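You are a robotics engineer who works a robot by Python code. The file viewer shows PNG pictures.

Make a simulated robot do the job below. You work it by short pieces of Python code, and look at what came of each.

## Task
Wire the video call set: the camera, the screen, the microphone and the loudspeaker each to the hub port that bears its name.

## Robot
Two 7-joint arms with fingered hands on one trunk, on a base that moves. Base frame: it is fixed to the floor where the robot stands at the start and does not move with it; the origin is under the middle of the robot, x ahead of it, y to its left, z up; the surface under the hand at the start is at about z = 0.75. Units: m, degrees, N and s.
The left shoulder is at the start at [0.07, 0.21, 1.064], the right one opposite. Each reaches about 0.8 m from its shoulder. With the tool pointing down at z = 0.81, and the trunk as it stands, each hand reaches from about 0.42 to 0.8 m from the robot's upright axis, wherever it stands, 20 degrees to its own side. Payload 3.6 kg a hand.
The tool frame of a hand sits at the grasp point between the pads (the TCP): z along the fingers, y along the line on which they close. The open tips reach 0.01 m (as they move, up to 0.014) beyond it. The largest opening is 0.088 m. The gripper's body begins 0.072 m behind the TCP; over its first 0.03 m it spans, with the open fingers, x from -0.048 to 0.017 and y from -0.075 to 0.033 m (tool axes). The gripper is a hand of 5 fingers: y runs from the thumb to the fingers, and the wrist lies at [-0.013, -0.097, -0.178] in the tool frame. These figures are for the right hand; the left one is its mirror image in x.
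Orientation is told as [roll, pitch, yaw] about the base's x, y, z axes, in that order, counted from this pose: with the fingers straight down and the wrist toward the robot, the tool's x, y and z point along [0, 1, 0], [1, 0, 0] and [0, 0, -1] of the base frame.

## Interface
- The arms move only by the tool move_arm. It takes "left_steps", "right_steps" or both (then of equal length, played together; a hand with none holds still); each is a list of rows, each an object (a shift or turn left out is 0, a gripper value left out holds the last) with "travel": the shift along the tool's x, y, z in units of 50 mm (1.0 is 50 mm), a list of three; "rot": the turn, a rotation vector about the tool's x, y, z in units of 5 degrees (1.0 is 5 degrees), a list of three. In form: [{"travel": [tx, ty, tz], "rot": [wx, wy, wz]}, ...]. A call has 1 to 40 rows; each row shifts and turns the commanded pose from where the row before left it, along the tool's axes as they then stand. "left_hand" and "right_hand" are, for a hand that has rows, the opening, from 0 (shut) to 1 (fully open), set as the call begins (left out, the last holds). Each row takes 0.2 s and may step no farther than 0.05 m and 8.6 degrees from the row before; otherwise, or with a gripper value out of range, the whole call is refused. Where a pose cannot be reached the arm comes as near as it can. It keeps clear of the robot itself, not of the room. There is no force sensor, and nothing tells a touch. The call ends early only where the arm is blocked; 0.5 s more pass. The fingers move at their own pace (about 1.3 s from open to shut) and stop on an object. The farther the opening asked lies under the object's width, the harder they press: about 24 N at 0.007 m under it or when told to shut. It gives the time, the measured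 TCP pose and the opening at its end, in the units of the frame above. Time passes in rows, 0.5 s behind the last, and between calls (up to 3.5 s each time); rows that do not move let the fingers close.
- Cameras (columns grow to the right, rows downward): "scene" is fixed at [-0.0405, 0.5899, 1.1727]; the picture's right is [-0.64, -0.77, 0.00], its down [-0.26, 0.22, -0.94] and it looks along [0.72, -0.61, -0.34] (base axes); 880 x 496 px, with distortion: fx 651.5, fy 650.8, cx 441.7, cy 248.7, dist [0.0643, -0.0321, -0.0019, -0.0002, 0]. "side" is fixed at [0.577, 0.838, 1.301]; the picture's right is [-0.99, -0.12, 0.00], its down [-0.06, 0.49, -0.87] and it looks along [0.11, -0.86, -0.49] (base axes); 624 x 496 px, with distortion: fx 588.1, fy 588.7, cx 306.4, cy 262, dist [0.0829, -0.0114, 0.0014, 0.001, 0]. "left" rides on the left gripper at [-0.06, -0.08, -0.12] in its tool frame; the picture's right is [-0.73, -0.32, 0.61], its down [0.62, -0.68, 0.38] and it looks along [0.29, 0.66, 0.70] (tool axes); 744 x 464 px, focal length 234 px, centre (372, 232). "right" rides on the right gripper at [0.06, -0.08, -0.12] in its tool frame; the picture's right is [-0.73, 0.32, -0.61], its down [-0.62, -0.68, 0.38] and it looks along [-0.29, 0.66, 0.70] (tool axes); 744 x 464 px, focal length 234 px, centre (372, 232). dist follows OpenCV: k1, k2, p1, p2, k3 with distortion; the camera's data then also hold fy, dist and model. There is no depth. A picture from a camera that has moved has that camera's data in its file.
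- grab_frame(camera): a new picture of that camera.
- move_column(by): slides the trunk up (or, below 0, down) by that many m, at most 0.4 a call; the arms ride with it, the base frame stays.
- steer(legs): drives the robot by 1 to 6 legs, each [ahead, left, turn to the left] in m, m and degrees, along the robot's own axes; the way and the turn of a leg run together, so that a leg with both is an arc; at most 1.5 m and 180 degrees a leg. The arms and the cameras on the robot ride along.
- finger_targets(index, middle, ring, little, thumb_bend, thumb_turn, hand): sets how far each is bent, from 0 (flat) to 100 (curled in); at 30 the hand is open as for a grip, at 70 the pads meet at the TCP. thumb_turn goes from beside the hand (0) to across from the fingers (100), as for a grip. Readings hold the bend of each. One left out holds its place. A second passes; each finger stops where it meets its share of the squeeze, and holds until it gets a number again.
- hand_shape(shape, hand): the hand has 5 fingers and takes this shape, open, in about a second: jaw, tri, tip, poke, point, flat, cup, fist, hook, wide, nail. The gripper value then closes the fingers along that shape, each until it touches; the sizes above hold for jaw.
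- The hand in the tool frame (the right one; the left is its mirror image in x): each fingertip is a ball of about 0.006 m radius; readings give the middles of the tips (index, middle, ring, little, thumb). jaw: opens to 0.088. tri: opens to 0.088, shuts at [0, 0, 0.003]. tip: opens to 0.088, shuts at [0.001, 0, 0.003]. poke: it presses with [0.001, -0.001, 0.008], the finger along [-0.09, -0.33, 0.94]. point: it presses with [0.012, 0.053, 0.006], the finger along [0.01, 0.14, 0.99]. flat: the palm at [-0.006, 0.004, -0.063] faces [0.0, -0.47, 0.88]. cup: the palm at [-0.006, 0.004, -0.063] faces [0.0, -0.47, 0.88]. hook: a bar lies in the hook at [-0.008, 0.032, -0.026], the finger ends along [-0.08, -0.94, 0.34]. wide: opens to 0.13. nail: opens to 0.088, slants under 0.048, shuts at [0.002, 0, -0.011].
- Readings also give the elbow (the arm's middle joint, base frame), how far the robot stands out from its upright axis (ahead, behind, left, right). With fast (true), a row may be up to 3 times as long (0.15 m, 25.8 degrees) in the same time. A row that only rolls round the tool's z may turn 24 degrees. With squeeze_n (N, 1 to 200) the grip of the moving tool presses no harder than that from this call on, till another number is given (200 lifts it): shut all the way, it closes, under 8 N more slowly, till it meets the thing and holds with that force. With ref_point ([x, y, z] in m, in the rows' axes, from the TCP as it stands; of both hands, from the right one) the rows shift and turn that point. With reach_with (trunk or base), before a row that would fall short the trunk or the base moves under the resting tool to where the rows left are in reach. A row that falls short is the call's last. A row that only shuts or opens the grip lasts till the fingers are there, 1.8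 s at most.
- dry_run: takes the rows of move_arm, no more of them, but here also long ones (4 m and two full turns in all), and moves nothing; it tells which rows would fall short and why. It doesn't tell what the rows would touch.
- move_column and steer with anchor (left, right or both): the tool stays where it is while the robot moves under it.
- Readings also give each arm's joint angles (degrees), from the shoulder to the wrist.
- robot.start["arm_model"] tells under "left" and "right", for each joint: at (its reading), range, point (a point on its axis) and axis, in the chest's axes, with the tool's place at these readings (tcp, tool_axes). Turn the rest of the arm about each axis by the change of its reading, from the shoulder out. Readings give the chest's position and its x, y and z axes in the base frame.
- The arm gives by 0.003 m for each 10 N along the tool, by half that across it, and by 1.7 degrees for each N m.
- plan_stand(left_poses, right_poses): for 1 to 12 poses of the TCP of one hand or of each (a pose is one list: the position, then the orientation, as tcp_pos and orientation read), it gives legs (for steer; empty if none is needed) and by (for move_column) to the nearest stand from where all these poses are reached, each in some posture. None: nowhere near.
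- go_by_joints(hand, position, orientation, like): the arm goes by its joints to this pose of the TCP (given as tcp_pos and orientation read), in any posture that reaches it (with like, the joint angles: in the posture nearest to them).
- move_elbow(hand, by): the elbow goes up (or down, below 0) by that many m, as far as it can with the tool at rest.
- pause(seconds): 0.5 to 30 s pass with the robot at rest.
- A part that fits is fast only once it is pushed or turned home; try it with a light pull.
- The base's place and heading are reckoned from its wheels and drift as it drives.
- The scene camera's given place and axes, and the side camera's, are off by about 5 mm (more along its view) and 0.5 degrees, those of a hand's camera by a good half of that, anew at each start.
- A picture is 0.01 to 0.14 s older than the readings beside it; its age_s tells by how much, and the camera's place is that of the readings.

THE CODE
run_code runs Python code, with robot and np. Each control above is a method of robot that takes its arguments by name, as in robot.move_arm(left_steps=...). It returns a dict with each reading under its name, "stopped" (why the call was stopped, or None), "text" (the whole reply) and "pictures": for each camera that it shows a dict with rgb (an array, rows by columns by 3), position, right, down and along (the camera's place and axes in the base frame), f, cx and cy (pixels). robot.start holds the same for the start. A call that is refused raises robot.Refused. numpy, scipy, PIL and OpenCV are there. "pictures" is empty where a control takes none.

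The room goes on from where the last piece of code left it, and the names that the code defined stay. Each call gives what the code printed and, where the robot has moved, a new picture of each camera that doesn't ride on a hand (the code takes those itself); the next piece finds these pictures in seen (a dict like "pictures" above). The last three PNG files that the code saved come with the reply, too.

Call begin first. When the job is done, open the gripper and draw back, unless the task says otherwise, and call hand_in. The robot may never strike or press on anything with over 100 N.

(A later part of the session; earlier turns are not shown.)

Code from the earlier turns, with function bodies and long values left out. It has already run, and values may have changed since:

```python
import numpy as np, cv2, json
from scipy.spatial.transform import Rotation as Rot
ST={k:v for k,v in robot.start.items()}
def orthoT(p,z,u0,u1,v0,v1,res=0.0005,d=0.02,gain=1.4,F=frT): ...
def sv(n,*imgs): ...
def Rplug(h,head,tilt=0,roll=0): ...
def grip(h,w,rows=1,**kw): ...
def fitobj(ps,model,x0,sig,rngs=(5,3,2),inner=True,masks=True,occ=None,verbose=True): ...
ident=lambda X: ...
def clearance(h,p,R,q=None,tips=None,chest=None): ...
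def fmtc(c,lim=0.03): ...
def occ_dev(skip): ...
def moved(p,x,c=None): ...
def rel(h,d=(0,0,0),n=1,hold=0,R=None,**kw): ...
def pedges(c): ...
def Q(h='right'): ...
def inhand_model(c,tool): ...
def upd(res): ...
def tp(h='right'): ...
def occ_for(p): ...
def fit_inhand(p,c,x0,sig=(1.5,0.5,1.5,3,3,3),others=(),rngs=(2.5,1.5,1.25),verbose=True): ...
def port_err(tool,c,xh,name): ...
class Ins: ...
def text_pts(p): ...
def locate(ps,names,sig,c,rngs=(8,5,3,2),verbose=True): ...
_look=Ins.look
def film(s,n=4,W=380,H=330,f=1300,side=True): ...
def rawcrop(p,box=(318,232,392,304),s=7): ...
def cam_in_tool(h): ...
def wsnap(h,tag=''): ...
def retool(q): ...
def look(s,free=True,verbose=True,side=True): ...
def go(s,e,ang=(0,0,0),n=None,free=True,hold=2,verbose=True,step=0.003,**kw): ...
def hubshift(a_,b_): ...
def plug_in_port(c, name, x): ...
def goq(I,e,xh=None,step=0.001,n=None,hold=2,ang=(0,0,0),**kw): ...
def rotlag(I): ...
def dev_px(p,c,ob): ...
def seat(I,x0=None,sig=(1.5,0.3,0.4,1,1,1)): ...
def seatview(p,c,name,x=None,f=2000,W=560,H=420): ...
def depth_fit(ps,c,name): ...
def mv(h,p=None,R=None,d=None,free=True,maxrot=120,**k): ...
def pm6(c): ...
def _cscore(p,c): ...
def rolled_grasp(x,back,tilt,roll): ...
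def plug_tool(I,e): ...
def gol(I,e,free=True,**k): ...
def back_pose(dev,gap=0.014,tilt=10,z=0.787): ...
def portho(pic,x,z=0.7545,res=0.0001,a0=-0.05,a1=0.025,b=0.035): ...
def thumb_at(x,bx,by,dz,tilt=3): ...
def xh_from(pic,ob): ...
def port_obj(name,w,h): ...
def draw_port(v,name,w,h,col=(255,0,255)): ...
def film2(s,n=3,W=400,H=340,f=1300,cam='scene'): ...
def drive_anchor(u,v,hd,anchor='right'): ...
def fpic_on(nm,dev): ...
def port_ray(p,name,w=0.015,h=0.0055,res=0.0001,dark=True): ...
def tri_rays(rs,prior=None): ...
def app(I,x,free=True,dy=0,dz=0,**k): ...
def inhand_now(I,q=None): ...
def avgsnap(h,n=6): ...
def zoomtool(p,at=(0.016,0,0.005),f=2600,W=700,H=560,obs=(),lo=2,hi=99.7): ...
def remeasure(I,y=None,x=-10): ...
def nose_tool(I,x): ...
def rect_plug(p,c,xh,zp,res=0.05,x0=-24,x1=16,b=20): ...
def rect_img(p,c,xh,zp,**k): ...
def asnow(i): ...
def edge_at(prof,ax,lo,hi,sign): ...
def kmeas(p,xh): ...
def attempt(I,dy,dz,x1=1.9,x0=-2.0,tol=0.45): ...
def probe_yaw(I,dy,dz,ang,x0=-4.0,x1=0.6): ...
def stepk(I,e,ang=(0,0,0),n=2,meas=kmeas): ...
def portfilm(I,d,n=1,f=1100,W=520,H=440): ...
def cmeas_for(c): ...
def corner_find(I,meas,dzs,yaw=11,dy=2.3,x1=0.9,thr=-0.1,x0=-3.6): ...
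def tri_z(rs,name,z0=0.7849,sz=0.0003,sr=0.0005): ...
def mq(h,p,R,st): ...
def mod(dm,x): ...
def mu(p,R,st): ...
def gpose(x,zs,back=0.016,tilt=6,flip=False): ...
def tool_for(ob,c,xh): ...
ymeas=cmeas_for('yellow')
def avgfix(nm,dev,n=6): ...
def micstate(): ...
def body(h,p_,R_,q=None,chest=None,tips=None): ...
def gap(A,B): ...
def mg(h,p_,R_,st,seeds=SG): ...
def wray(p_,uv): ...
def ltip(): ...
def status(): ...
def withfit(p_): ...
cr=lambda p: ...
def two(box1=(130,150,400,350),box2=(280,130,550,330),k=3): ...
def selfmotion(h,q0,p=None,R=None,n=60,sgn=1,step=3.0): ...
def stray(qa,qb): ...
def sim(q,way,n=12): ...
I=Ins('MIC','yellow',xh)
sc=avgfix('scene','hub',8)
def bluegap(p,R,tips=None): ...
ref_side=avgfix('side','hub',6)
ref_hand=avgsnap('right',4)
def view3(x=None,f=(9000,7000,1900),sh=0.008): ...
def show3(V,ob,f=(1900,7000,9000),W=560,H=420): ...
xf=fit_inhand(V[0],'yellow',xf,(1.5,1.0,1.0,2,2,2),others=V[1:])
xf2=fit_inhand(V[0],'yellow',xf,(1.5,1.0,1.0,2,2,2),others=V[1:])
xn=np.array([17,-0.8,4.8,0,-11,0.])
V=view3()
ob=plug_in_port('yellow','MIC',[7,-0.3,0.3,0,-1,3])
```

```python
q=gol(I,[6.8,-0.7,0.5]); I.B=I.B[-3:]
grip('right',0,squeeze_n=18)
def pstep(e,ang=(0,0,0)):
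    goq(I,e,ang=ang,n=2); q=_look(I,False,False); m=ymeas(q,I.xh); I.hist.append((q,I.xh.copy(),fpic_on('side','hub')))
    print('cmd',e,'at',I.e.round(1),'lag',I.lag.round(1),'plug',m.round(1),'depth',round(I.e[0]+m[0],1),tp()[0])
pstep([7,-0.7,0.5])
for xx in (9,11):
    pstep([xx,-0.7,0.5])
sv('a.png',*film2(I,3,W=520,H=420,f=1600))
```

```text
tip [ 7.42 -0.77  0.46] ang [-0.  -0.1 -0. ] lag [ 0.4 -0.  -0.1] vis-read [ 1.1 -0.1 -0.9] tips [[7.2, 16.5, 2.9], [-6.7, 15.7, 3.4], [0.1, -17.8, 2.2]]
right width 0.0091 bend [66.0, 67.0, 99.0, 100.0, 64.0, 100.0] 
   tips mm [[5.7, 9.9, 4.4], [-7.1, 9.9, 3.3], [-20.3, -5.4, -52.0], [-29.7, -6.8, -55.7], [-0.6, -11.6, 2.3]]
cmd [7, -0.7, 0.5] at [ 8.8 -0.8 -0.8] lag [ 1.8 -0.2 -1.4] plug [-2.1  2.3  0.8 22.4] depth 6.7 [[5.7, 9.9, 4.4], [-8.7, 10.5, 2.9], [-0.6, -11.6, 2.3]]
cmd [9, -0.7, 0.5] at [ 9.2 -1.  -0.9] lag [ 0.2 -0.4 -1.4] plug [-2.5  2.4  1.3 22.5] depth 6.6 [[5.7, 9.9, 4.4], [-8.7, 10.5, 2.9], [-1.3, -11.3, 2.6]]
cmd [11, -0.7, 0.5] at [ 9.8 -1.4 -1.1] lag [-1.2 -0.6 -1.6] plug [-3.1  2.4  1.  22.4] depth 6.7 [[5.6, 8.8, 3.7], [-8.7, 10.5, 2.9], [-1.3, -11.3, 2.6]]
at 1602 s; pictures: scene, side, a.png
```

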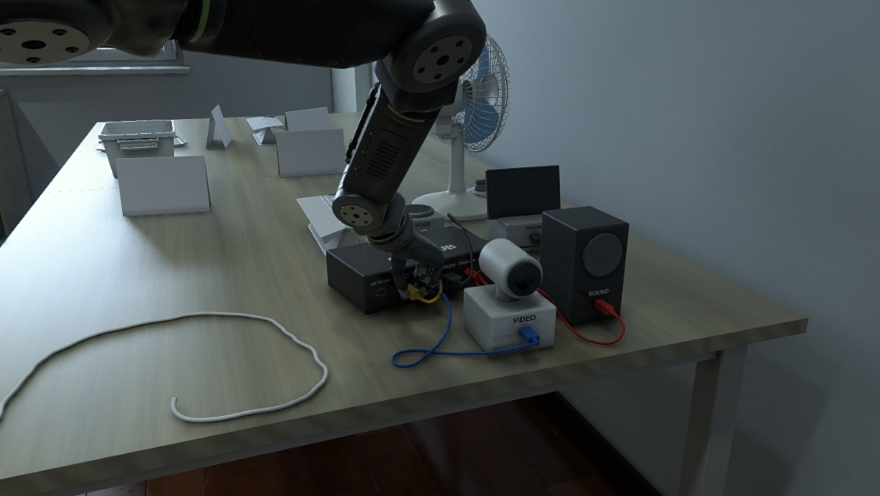

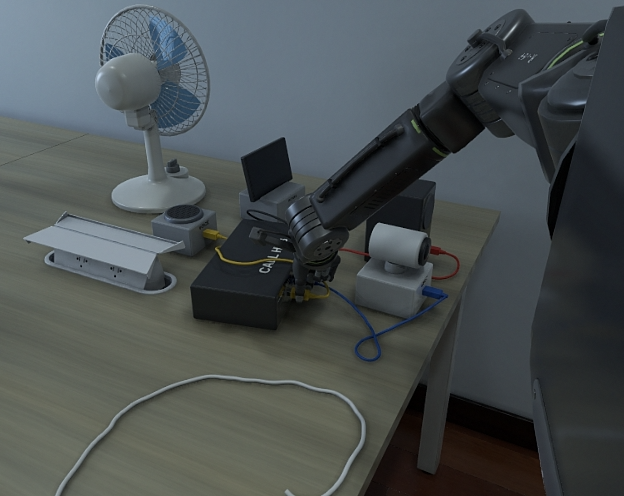

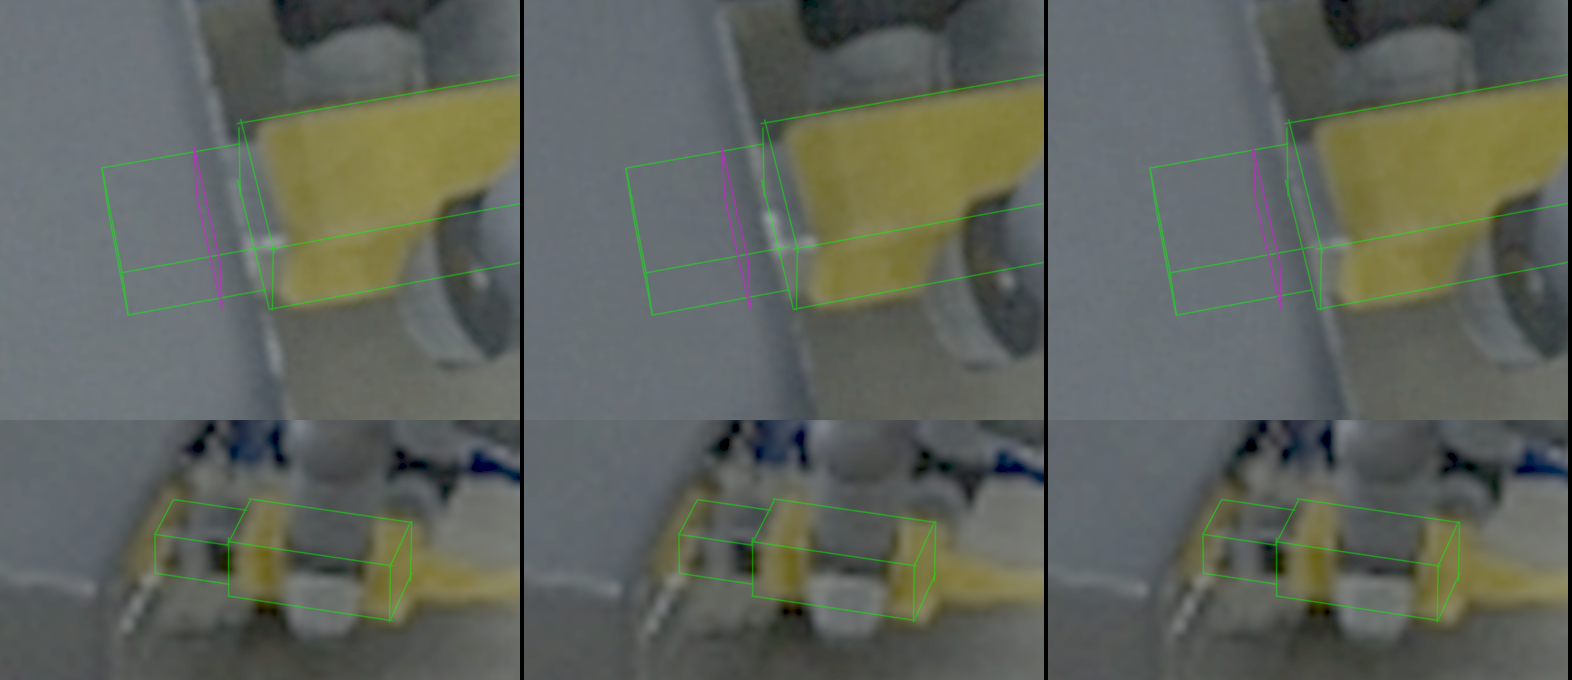

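```python
for xx in (12.5,14,15.5):
    pstep([xx,-1.1,-0.6])
    if I.lag[0]<-4.5: break
sv('a.png',*film2(I,3,W=520,H=420,f=1600))
```

```text
cmd [12.5, -1.1, -0.6] at [10.4 -1.9 -1. ] lag [-2.1 -0.7 -0.4] plug [-3.5  2.7  0.6 22.5] depth 7.0 [[6.6, 9.4, 3.1], [-9.1, 10.5, 3.0], [-1.8, -11.9, 2.2]]
cmd [14, -1.1, -0.6] at [11.1 -2.2 -1.1] lag [-2.9 -1.  -0.4] plug [-3.5  2.9 -0.8 22.4] depth 7.7 [[5.3, 9.1, 3.1], [-9.1, 10.5, 3.0], [-3.1, -11.5, 2.3]]
cmd [15.5, -1.1, -0.6] at [12.6 -2.7 -0.4] lag [-2.9 -1.5  0.4] plug [-3.5  4.  -7.4 21.2] depth 9.1 [[5.3, 9.1, 3.1], [-9.1, 10.5, 3.0], [-3.1, -11.5, 2.3]]
at 1604 s; pictures: scene, side, a.png
```

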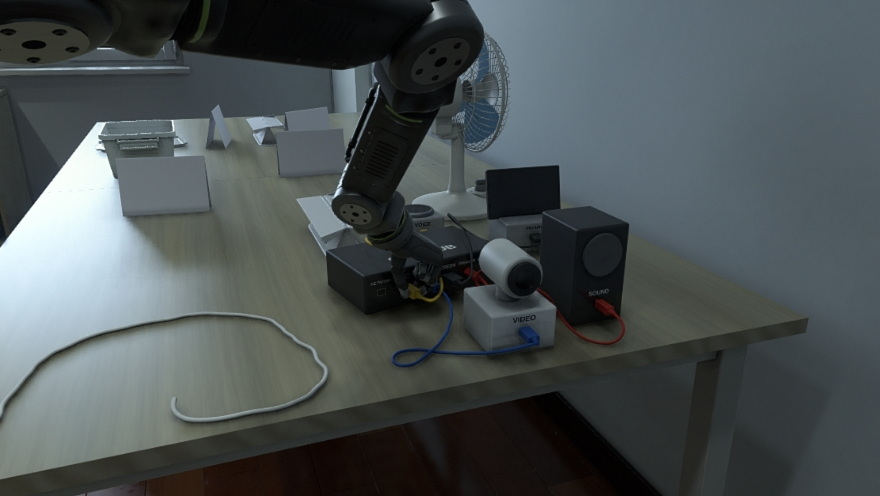

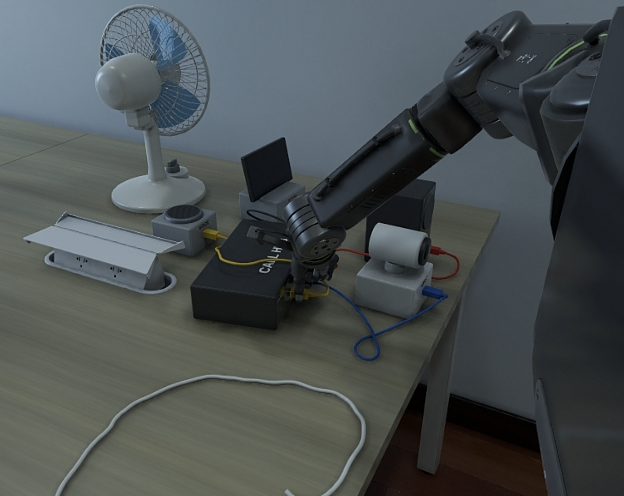

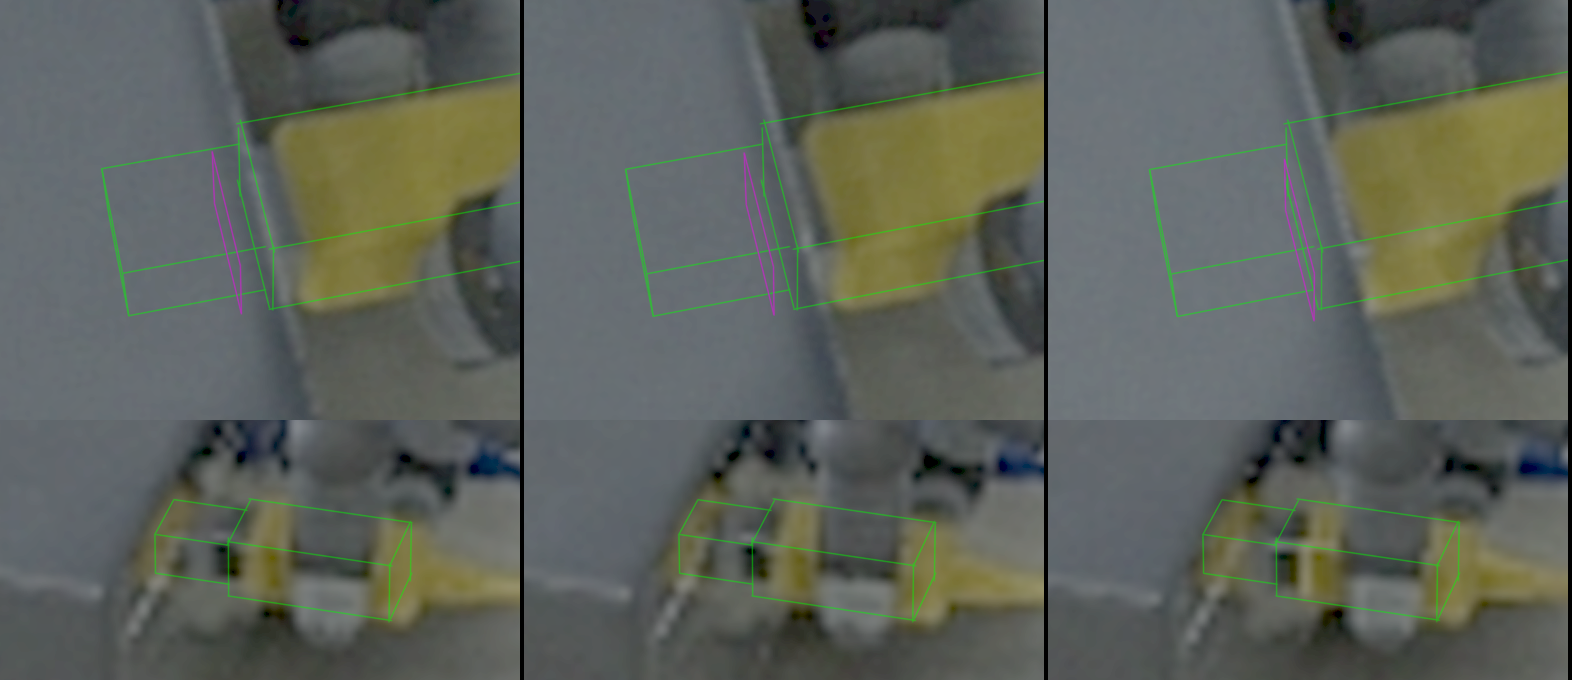

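```python
V=view3(); print(I.e,I.lag,bluegap(*V[0]['tool']),fmtc(clearance('right',*V[0]['tool']),0.02),hubshift(ref_side,V[1]))
z=lambda p,b,k:cv2.resize(np.uint8(255*(p['rgb'][b[1]:b[3],b[0]:b[2]]/255.)**0.65),None,fx=k,fy=k,interpolation=cv2.INTER_CUBIC)
sv('a.png',z(ref_side,(270,240,370,320),8),z(V[1],(270,240,370,320),8))
sv('b.png',z(sc,(385,250,485,330),8),z(V[2],(385,250,485,330),8))
sv('c.png',z(ref_hand,(300,170,460,320),5),z(V[0],(300,170,460,320),5))
```

```text
[12.5707 -2.7299 -0.3578] [-2.9245 -1.5416  0.3816] (np.float64(1.7), 'middle') hub-index 7 (array([-0.04, -0.02], dtype=float32), array([-0.64, -0.01], dtype=float32))
at 1604 s; pictures: a.png, b.png, c.png
```

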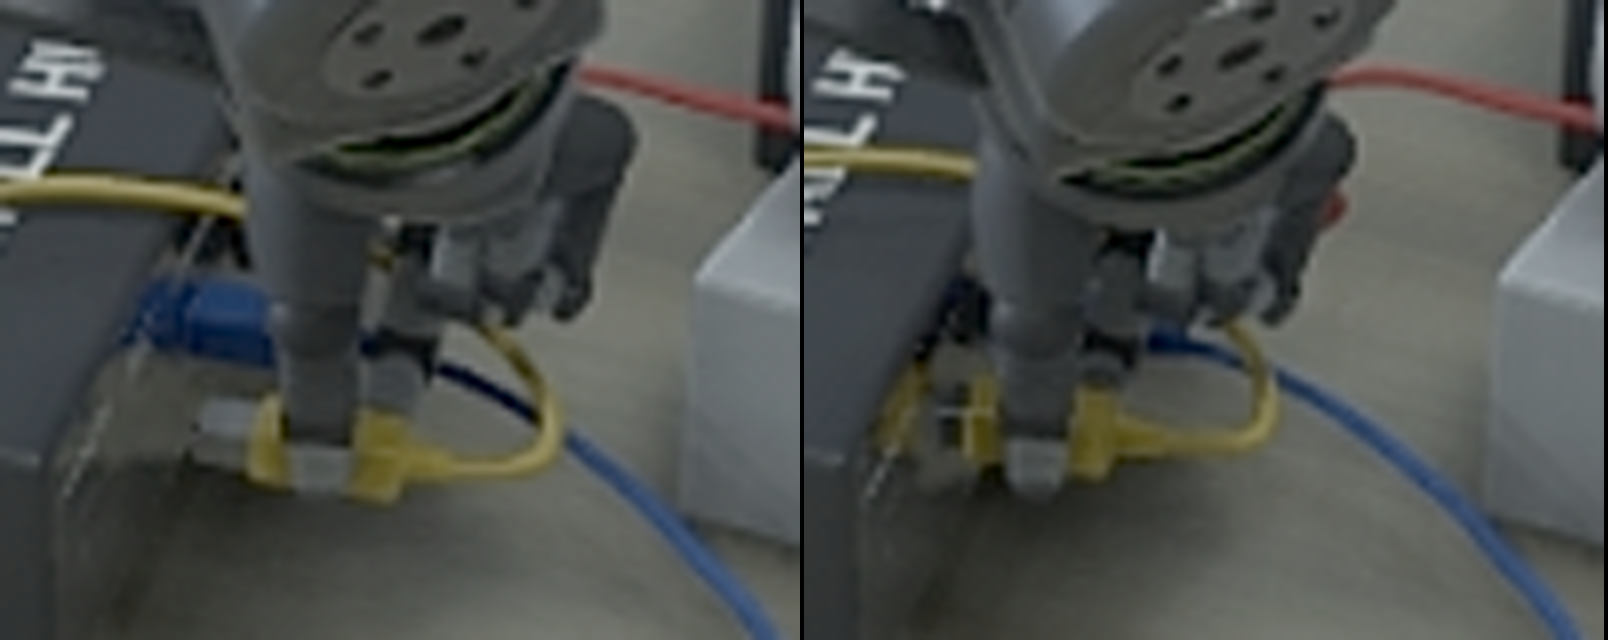

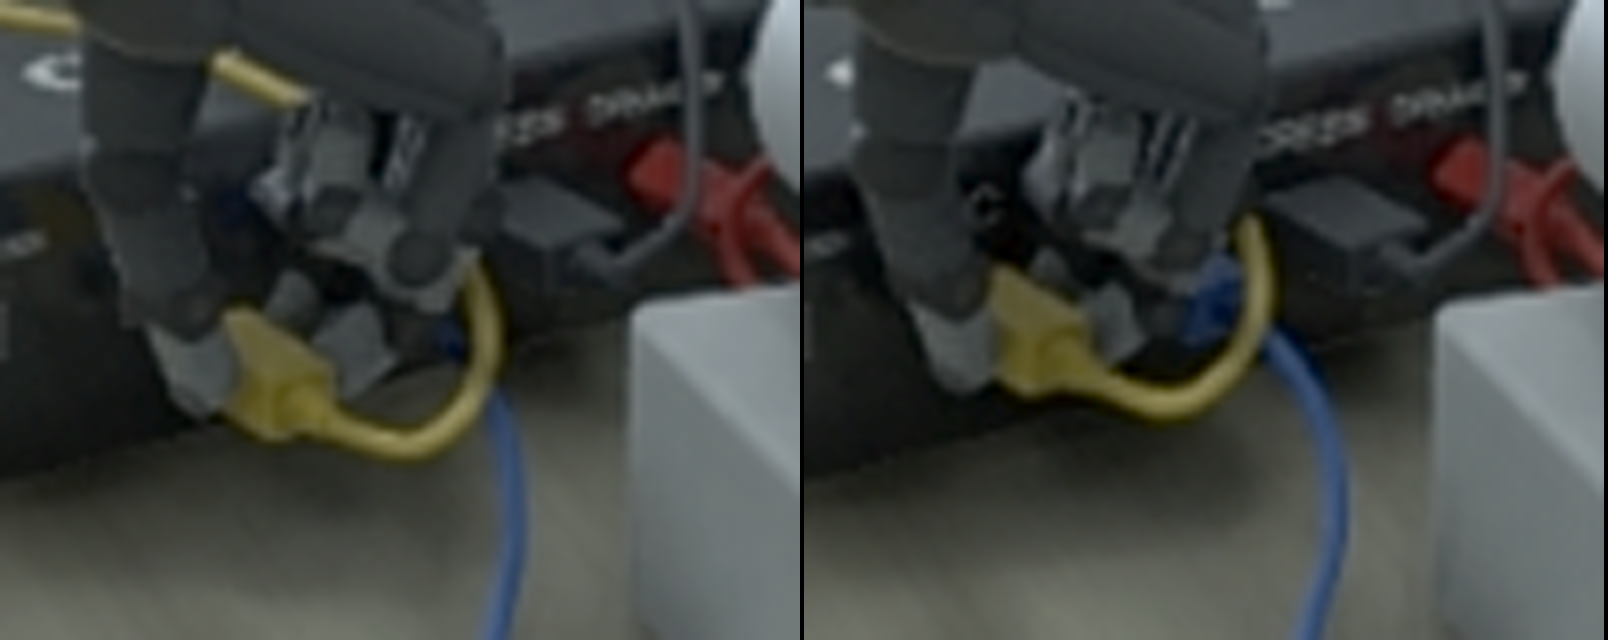

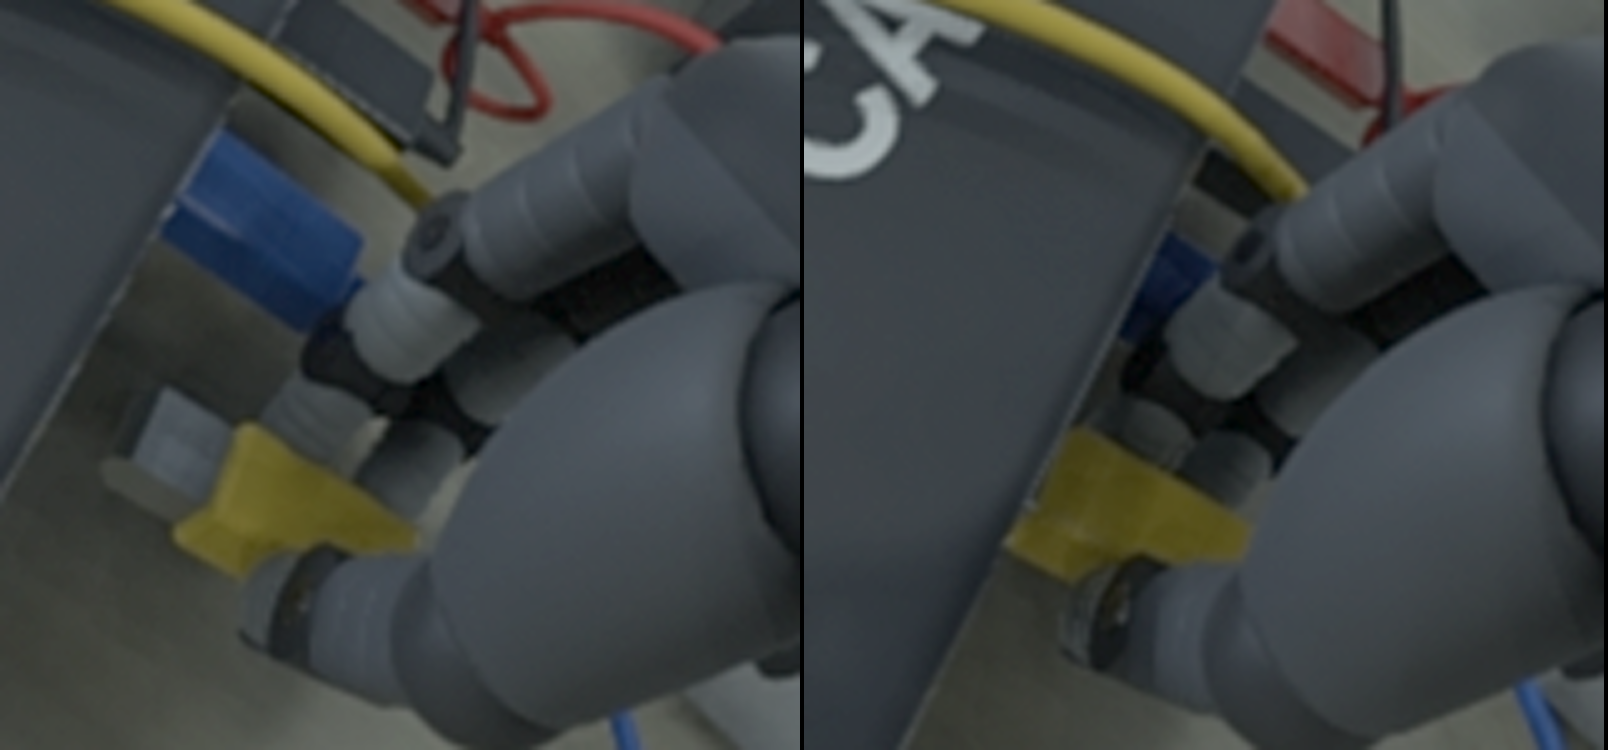

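```python
pstep([12,0.2,-0.4]); pstep([11.5,1.2,-0.3])
V=view3(); print(bluegap(*V[0]['tool']))
xf3=fit_inhand(V[0],'yellow',[13,-1.2,4.5,0,-11,-1],(2,1.0,1.0,2,2,3),others=V[1:])
print(port_err(V[0]['tool'],'yellow',xf3,'MIC'))
sv('a.png',*show3(V,inhand_model('yellow',V[0]['tool'])(xf3)))
sv('b.png',z(V[1],(270,240,370,320),8),z(V[2],(385,250,485,330),8))
```

```text
cmd [12, 0.2, -0.4] at [11.9 -1.9 -0.7] lag [-0.1 -2.  -0.3] plug [-3.4  2.7 -2.1 22.2] depth 8.5 [[5.4, 8.5, 3.5], [-9.1, 10.5, 3.0], [-2.3, -11.9, 1.4]]
cmd [11.5, 1.2, -0.3] at [11.7 -1.2 -1.1] lag [ 0.2 -2.2 -0.8] plug [-3.   2.1  0.4 22.7] depth 8.7 [[4.6, 10.2, 4.1], [-9.1, 10.5, 3.0], [-2.3, -11.9, 1.4]]
(np.float64(2.6), 'middle')
in hand [14.6  -1.29  3.94  0.74 -8.09 -2.15] tip mid y -0.77
(array([ 9.1496, -0.1975, -0.0854]), array([ 0.3458, -2.8433,  1.885 ]))
at 1606 s; pictures: scene, side, a.png, b.png
```

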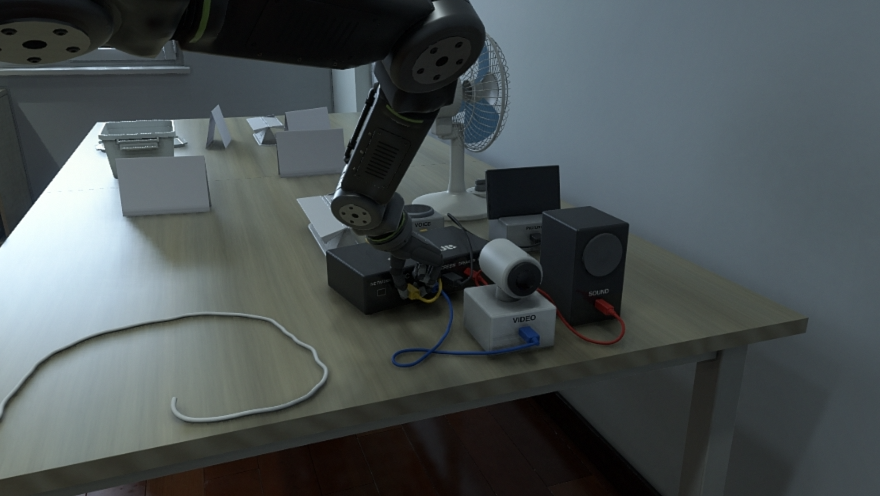

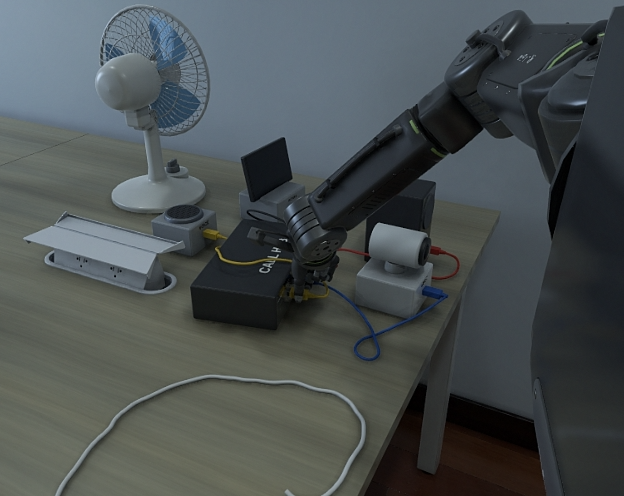

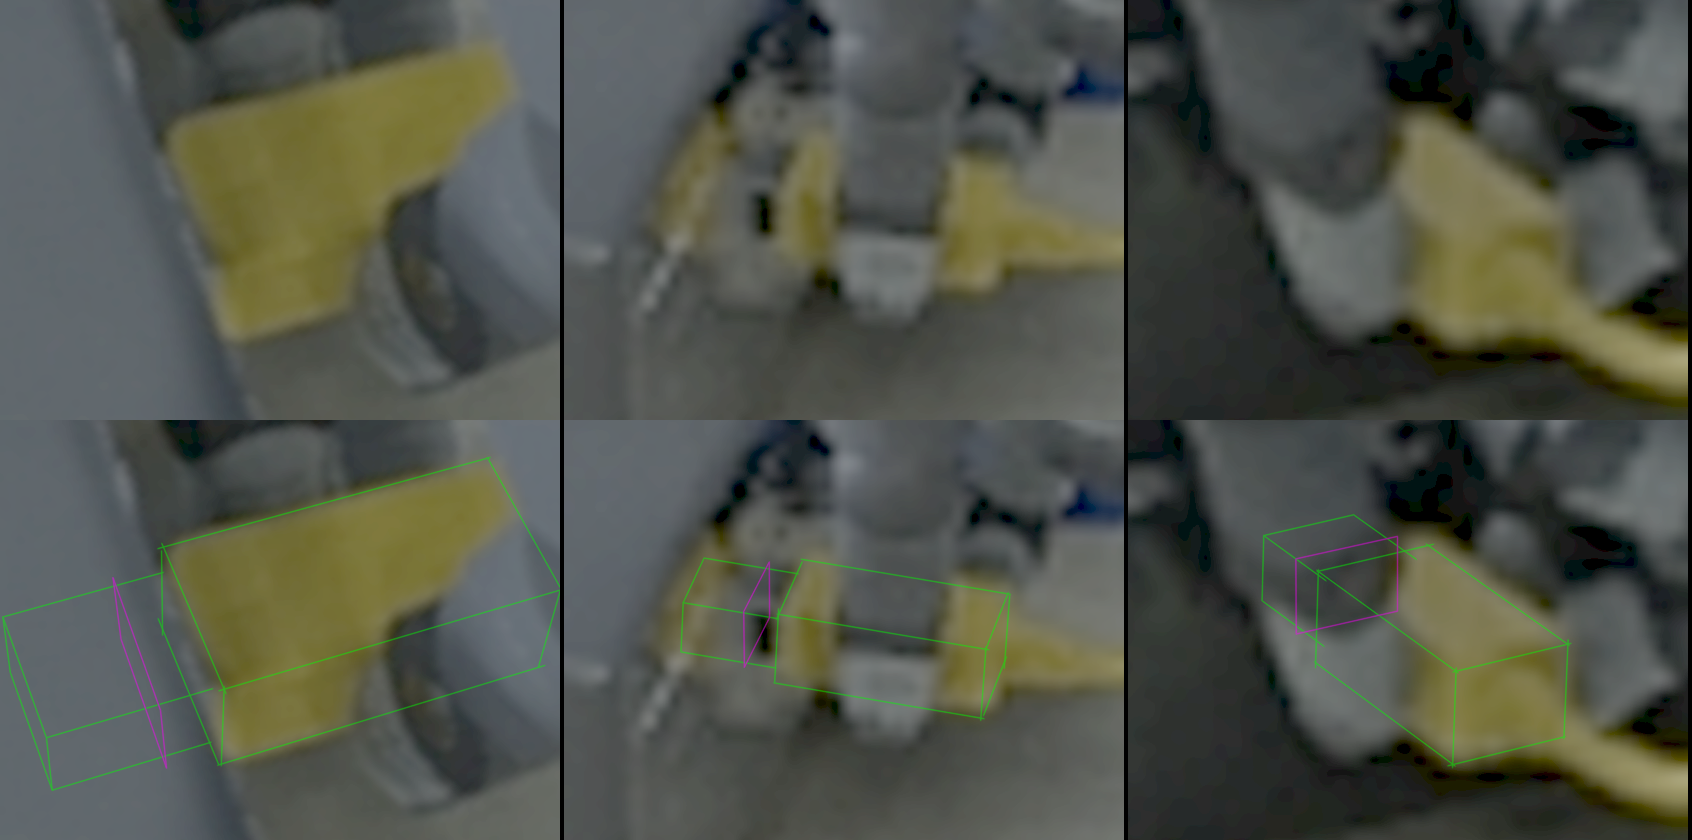

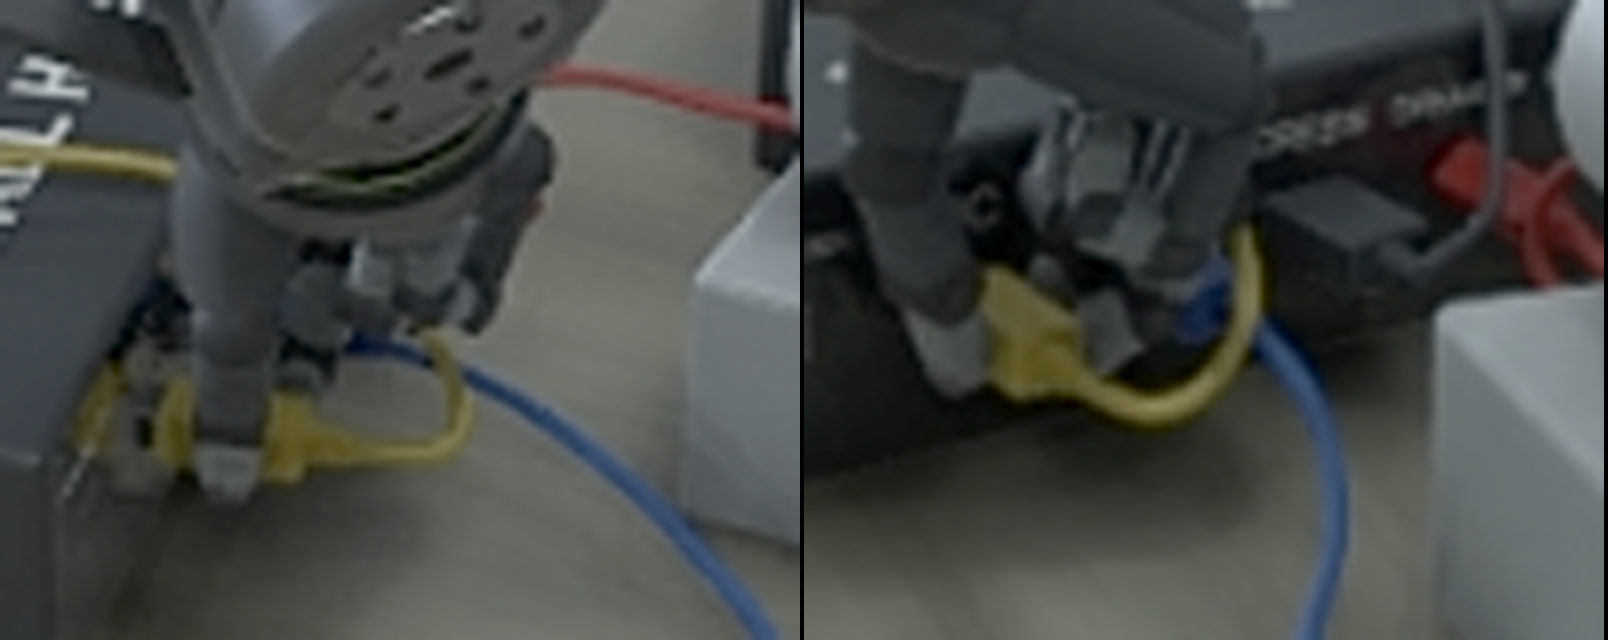

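```python
pstep([11.6,-0.8,-0.8]); print(ST['right_bend'])
b=ST['right_bend']
r=upd(robot.finger_targets(hand='right',thumb_bend=55)); print(ST['right_bend'],tp())
r=upd(robot.finger_targets(hand='right',index=float(min(b[0],ST['right_bend'][0])-2.5),middle=float(min(b[1],ST['right_bend'][1])-2.5))); print(ST['right_bend'],tp())
V=view3(); print(I.e,I.lag)
sv('b.png',z(V[1],(270,240,370,320),8),z(V[2],(385,250,485,330),8)); sv('c.png',z(V[0],(300,170,460,320),5))
```

```text
cmd [11.6, -0.8, -0.8] at [11.5 -1.2 -1. ] lag [-0.1 -0.4 -0.2] plug [-3.   2.3 -0.4 22.6] depth 8.5 [[6.3, 9.1, 3.6], [-7.4, 8.8, 3.4], [-2.3, -11.9, 1.4]]
[66.0, 67.0, 100.0, 100.0, 64.0, 100.0]
[64.0, 65.0, 100.0, 100.0, 57.0, 100.0] ([[5.3, 10.4, 4.1], [-8.1, 11.1, 3.9], [-4.0, -22.3, 2.6]], 0.0191)
[61.0, 64.0, 100.0, 100.0, 57.0, 100.0] ([[5.8, 14.2, 3.6], [-8.4, 12.4, 3.6], [-4.0, -22.3, 2.6]], 0.0218)
[12.4782 -0.4765 -2.6683] [ 0.8756  0.3273 -1.9232]
at 1610 s; pictures: scene, side, b.png, c.png
```

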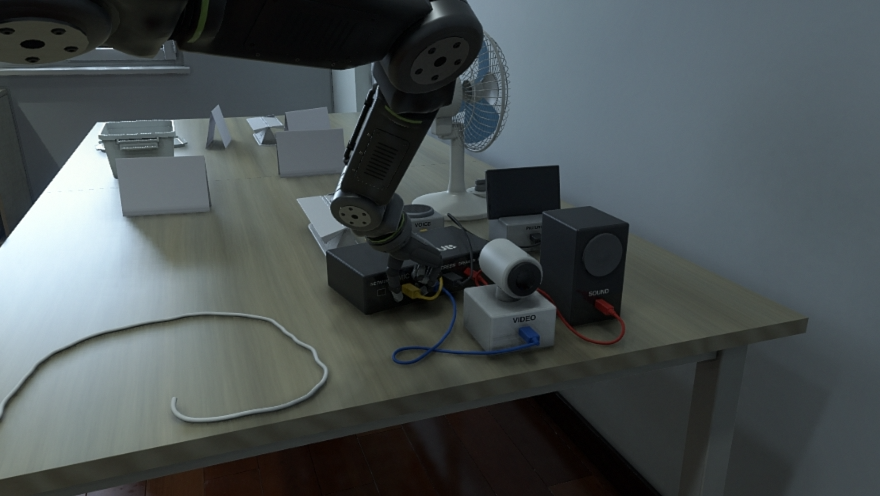

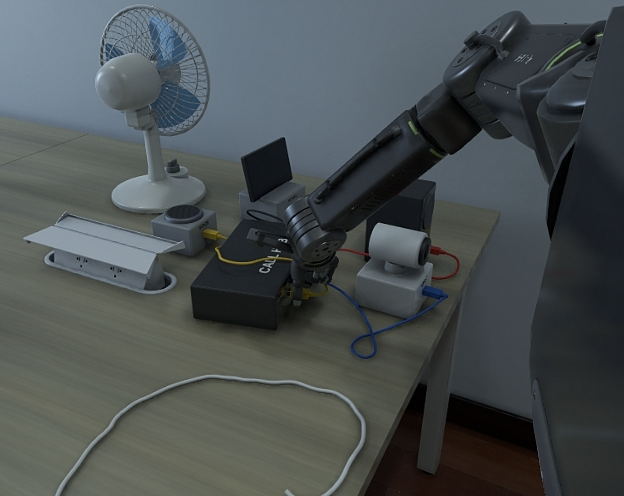

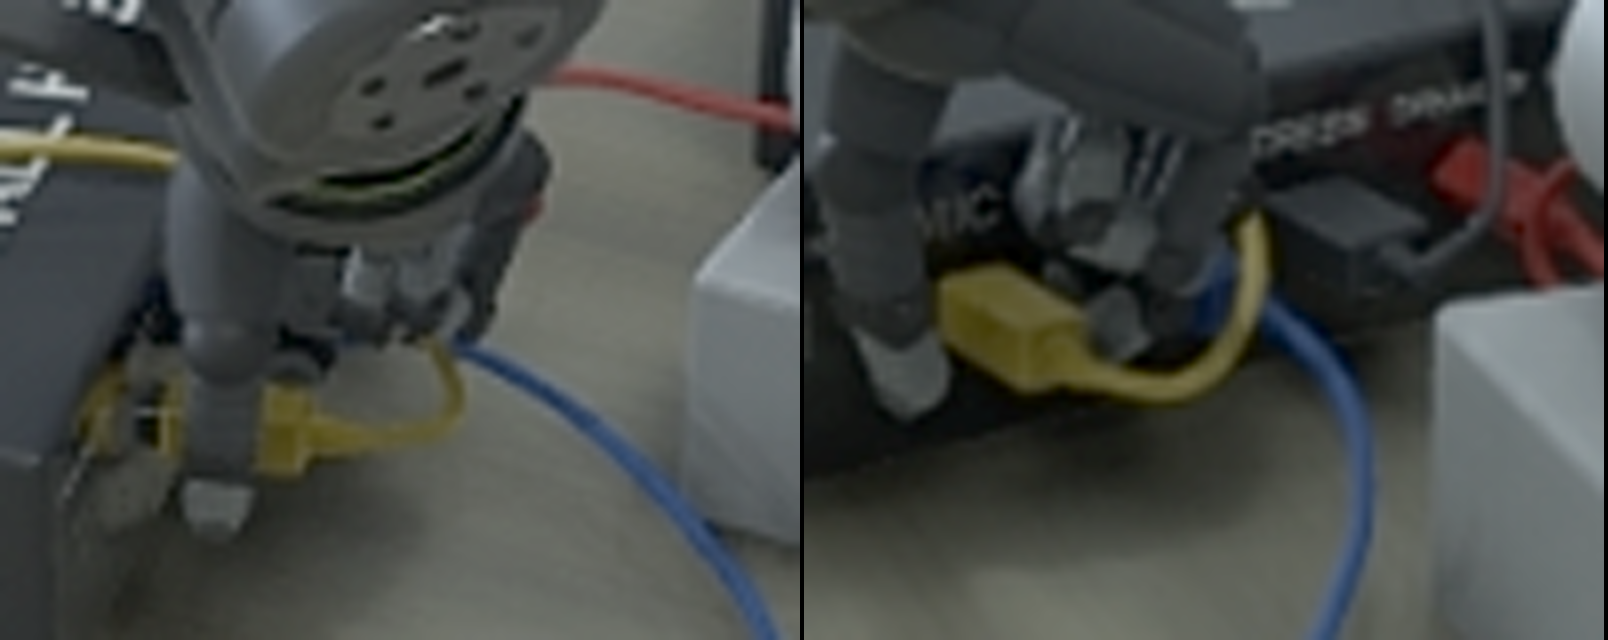

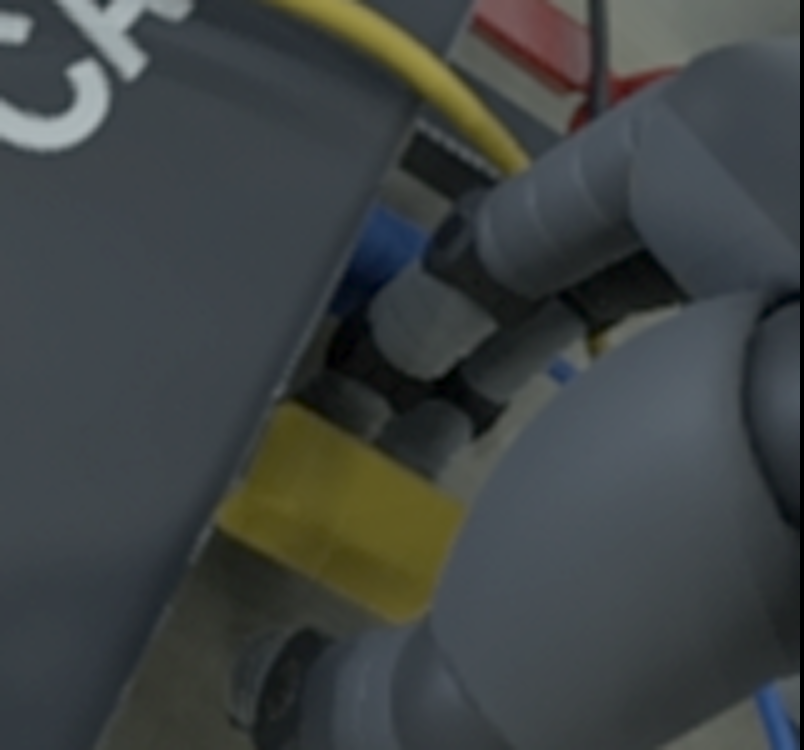

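```python
rel('right',[0,0,0.012],n=4,hold=1)
rel('right',[-0.008,-0.002,0.035],n=5,hold=1)
p1=avgsnap('right',4)
mv('right',[0.61,0.27,0.88],Rplug('right',25,8),step=0.012); p2=avgsnap('right',6); print(Q('right'))
sd=avgfix('side','hub',8); sc2=avgfix('scene','hub',8)
sv('b.png',z(sd,(270,240,370,320),8),z(sc2,(385,250,485,330),8)); sv('c.png',z(p1,(240,170,420,330),5),z(p2,(220,170,400,330),5))
```

```text
right at [0.6106 0.27   0.8817] hd 24.9 err [ 0.6 -0.   1.7] [-0.1 -0.2 -0.1] marg 30 | 
[ 68.1 100.3 -99.2  96.5  44.8 -51.3 106. ]
at 1615 s; pictures: scene, side, b.png, c.png
```

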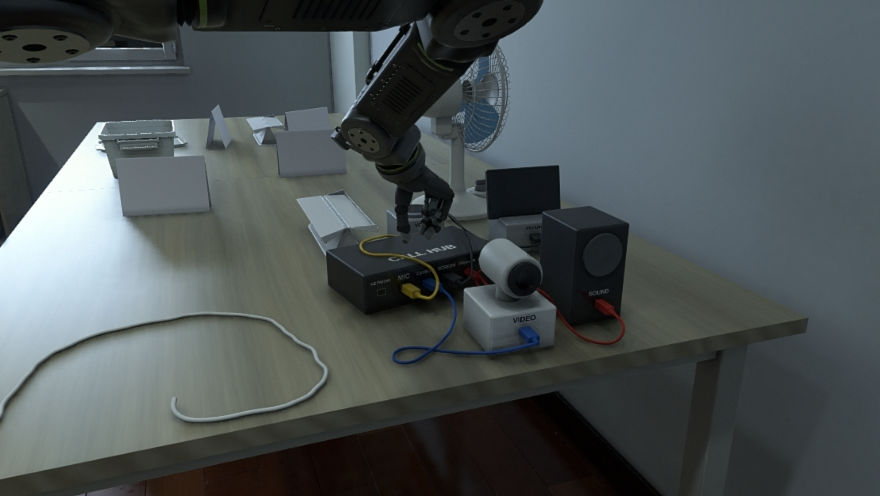

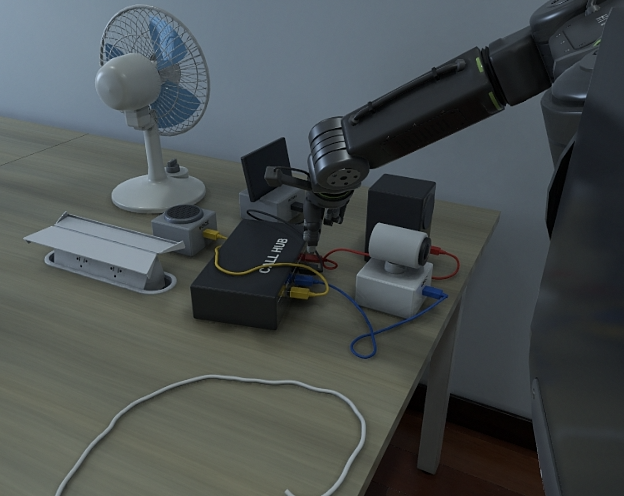

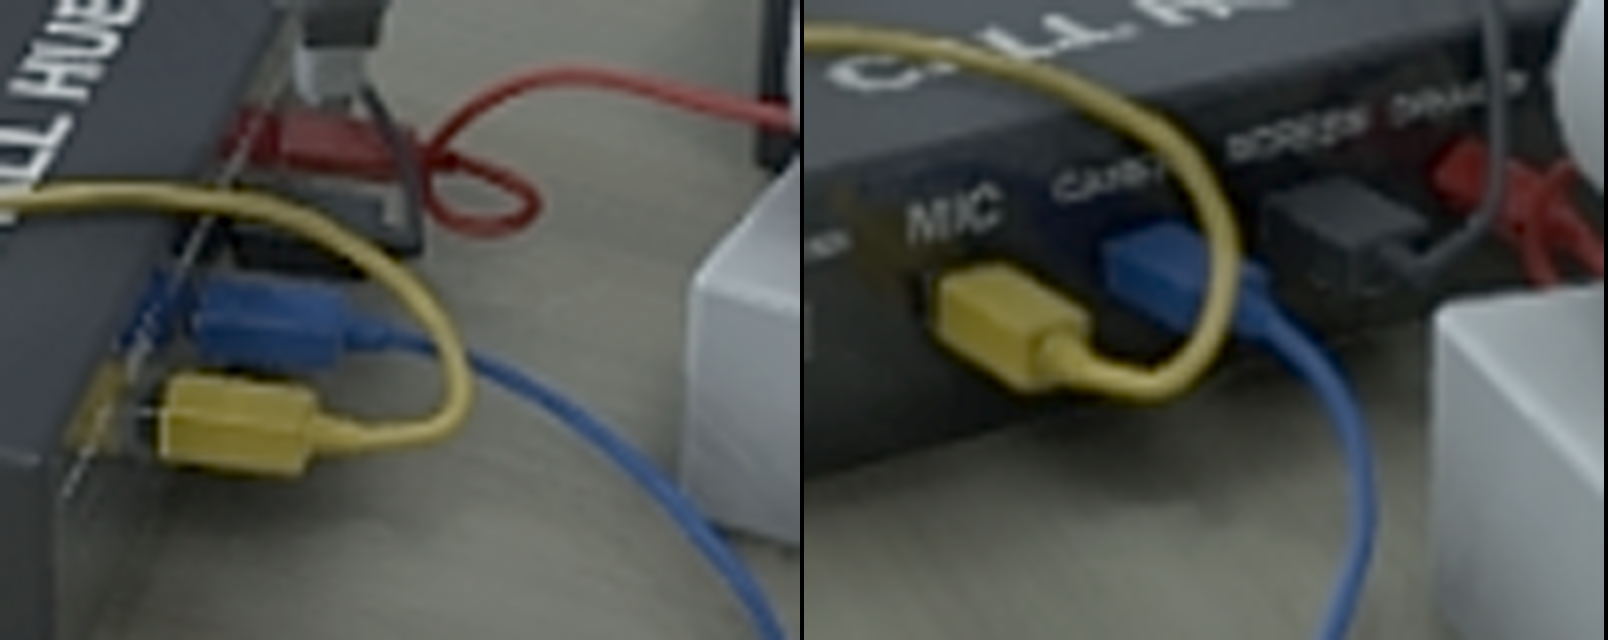

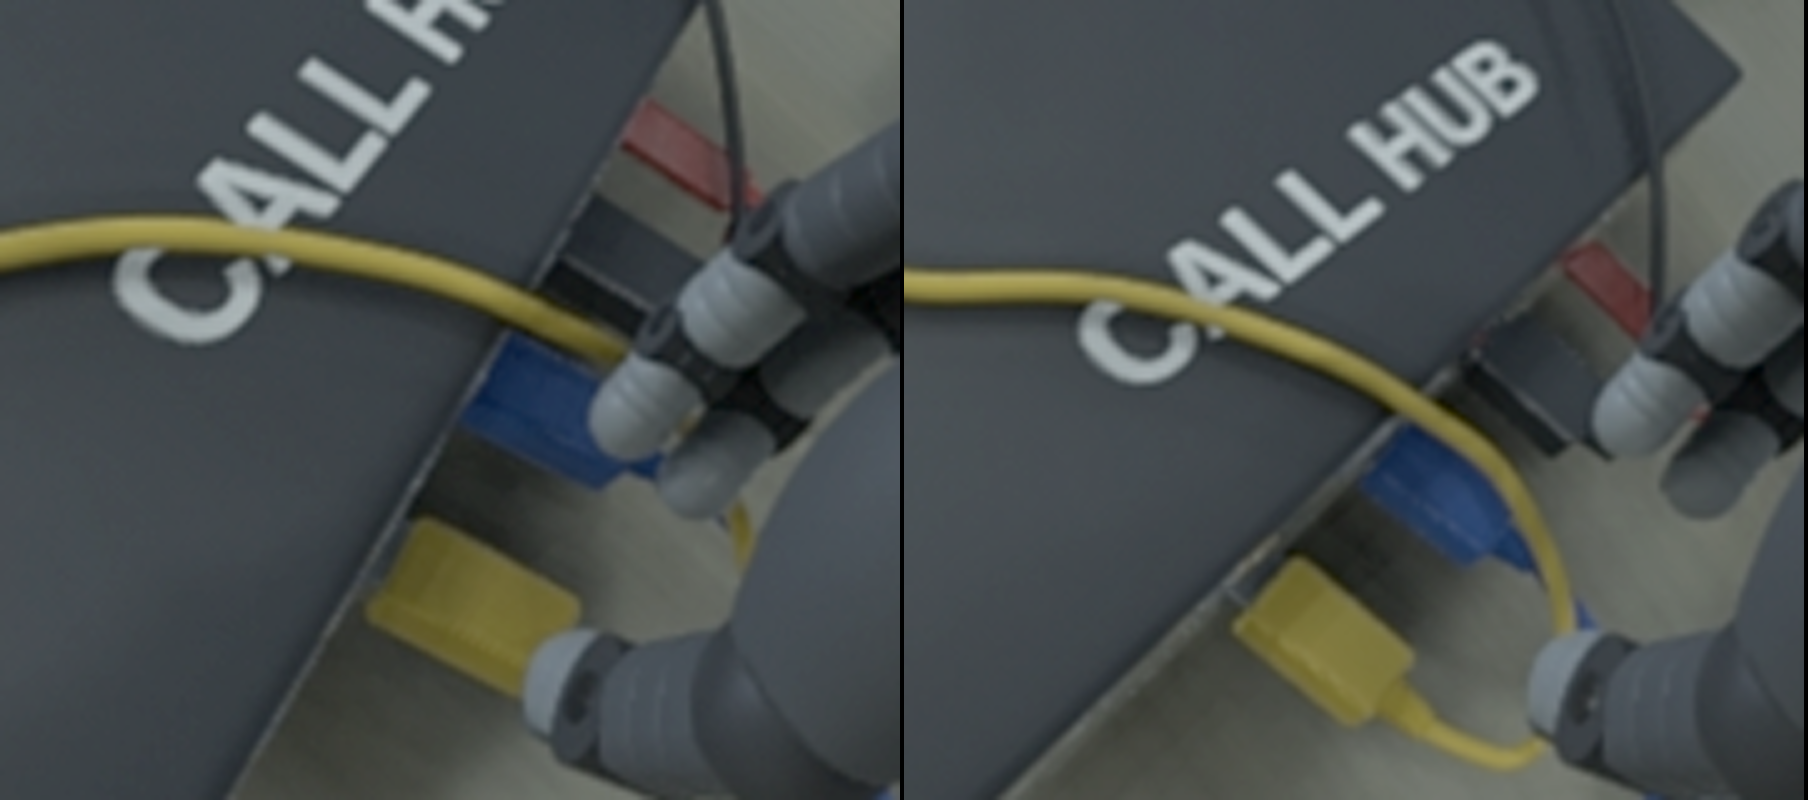

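```python
def hubshot(n=6):
    p=avgsnap('right',n); x=locate([p],['hub'],[.0015]*3+[.0015]*3,p['tool'][0],rngs=(4,2,1.5),verbose=False)
    q=moved(p,x,p['tool'][0]); q['tool']=(p['tool'][0]+x[:3],Rot.from_rotvec(x[3:]).as_matrix()@p['tool'][1]); return q
qa=hubshot()
mv('right',[0.645,0.215,0.885],Rplug('right',45,8),step=0.015); print(Q('right')); qb=hubshot()
sd=avgfix('side','hub',8); sc2=avgfix('scene','hub',8)
def pfit(ps,c,name,x0,sig=(2,.5,.5,2,3,6)):
    oc={id(p):occ_for(p) if p.get('tool') is not None else occ_dev(None) for p in ps}
    E=[e for e in pedges(c) if max(e[0][0],e[1][0])<=1e-6]
    return fitobj(ps,lambda x:(E,)+plug_in_port(c,name,x)[1:],x0,sig,rngs=(3,2,1.25),masks=False,occ=lambda p,X:oc[id(p)](p,X))
xy=pfit([qa,qb,sd,sc2],'yellow','MIC',[9,0,0,0,0,3]); xb=pfit([qa,qb,sd,sc2],'blue','CAMERA',[8,0,0,0,0,8])
sv('a.png',seatview(qb,'yellow','MIC',xy),seatview(qb,'blue','CAMERA',xb),seatview(qb,'black','SCREEN'))
sv('b.png',orthoT(qb,0.79,0.56,0.69,0.14,0.32,res=0.0002,F=ident,gain=1.8))
```

```text
right at [0.6458 0.2146 0.8852] hd 45.0 err [ 0.8 -0.4  0.2] [ 0.1 -0.1  0. ] marg 50 | 
[ 65.5  96.4 -97.2  74.9  70.1 -29.1  62. ]
fit [ 8.3839 -0.5243  0.9141  0.253  -0.2696  2.7061] n 120 med 0.19
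fit [ 7.7651 -0.0778  0.2223  0.0799 -3.1478  8.1285] n 101 med 0.24
at 1616 s; pictures: scene, side, a.png, b.png
```

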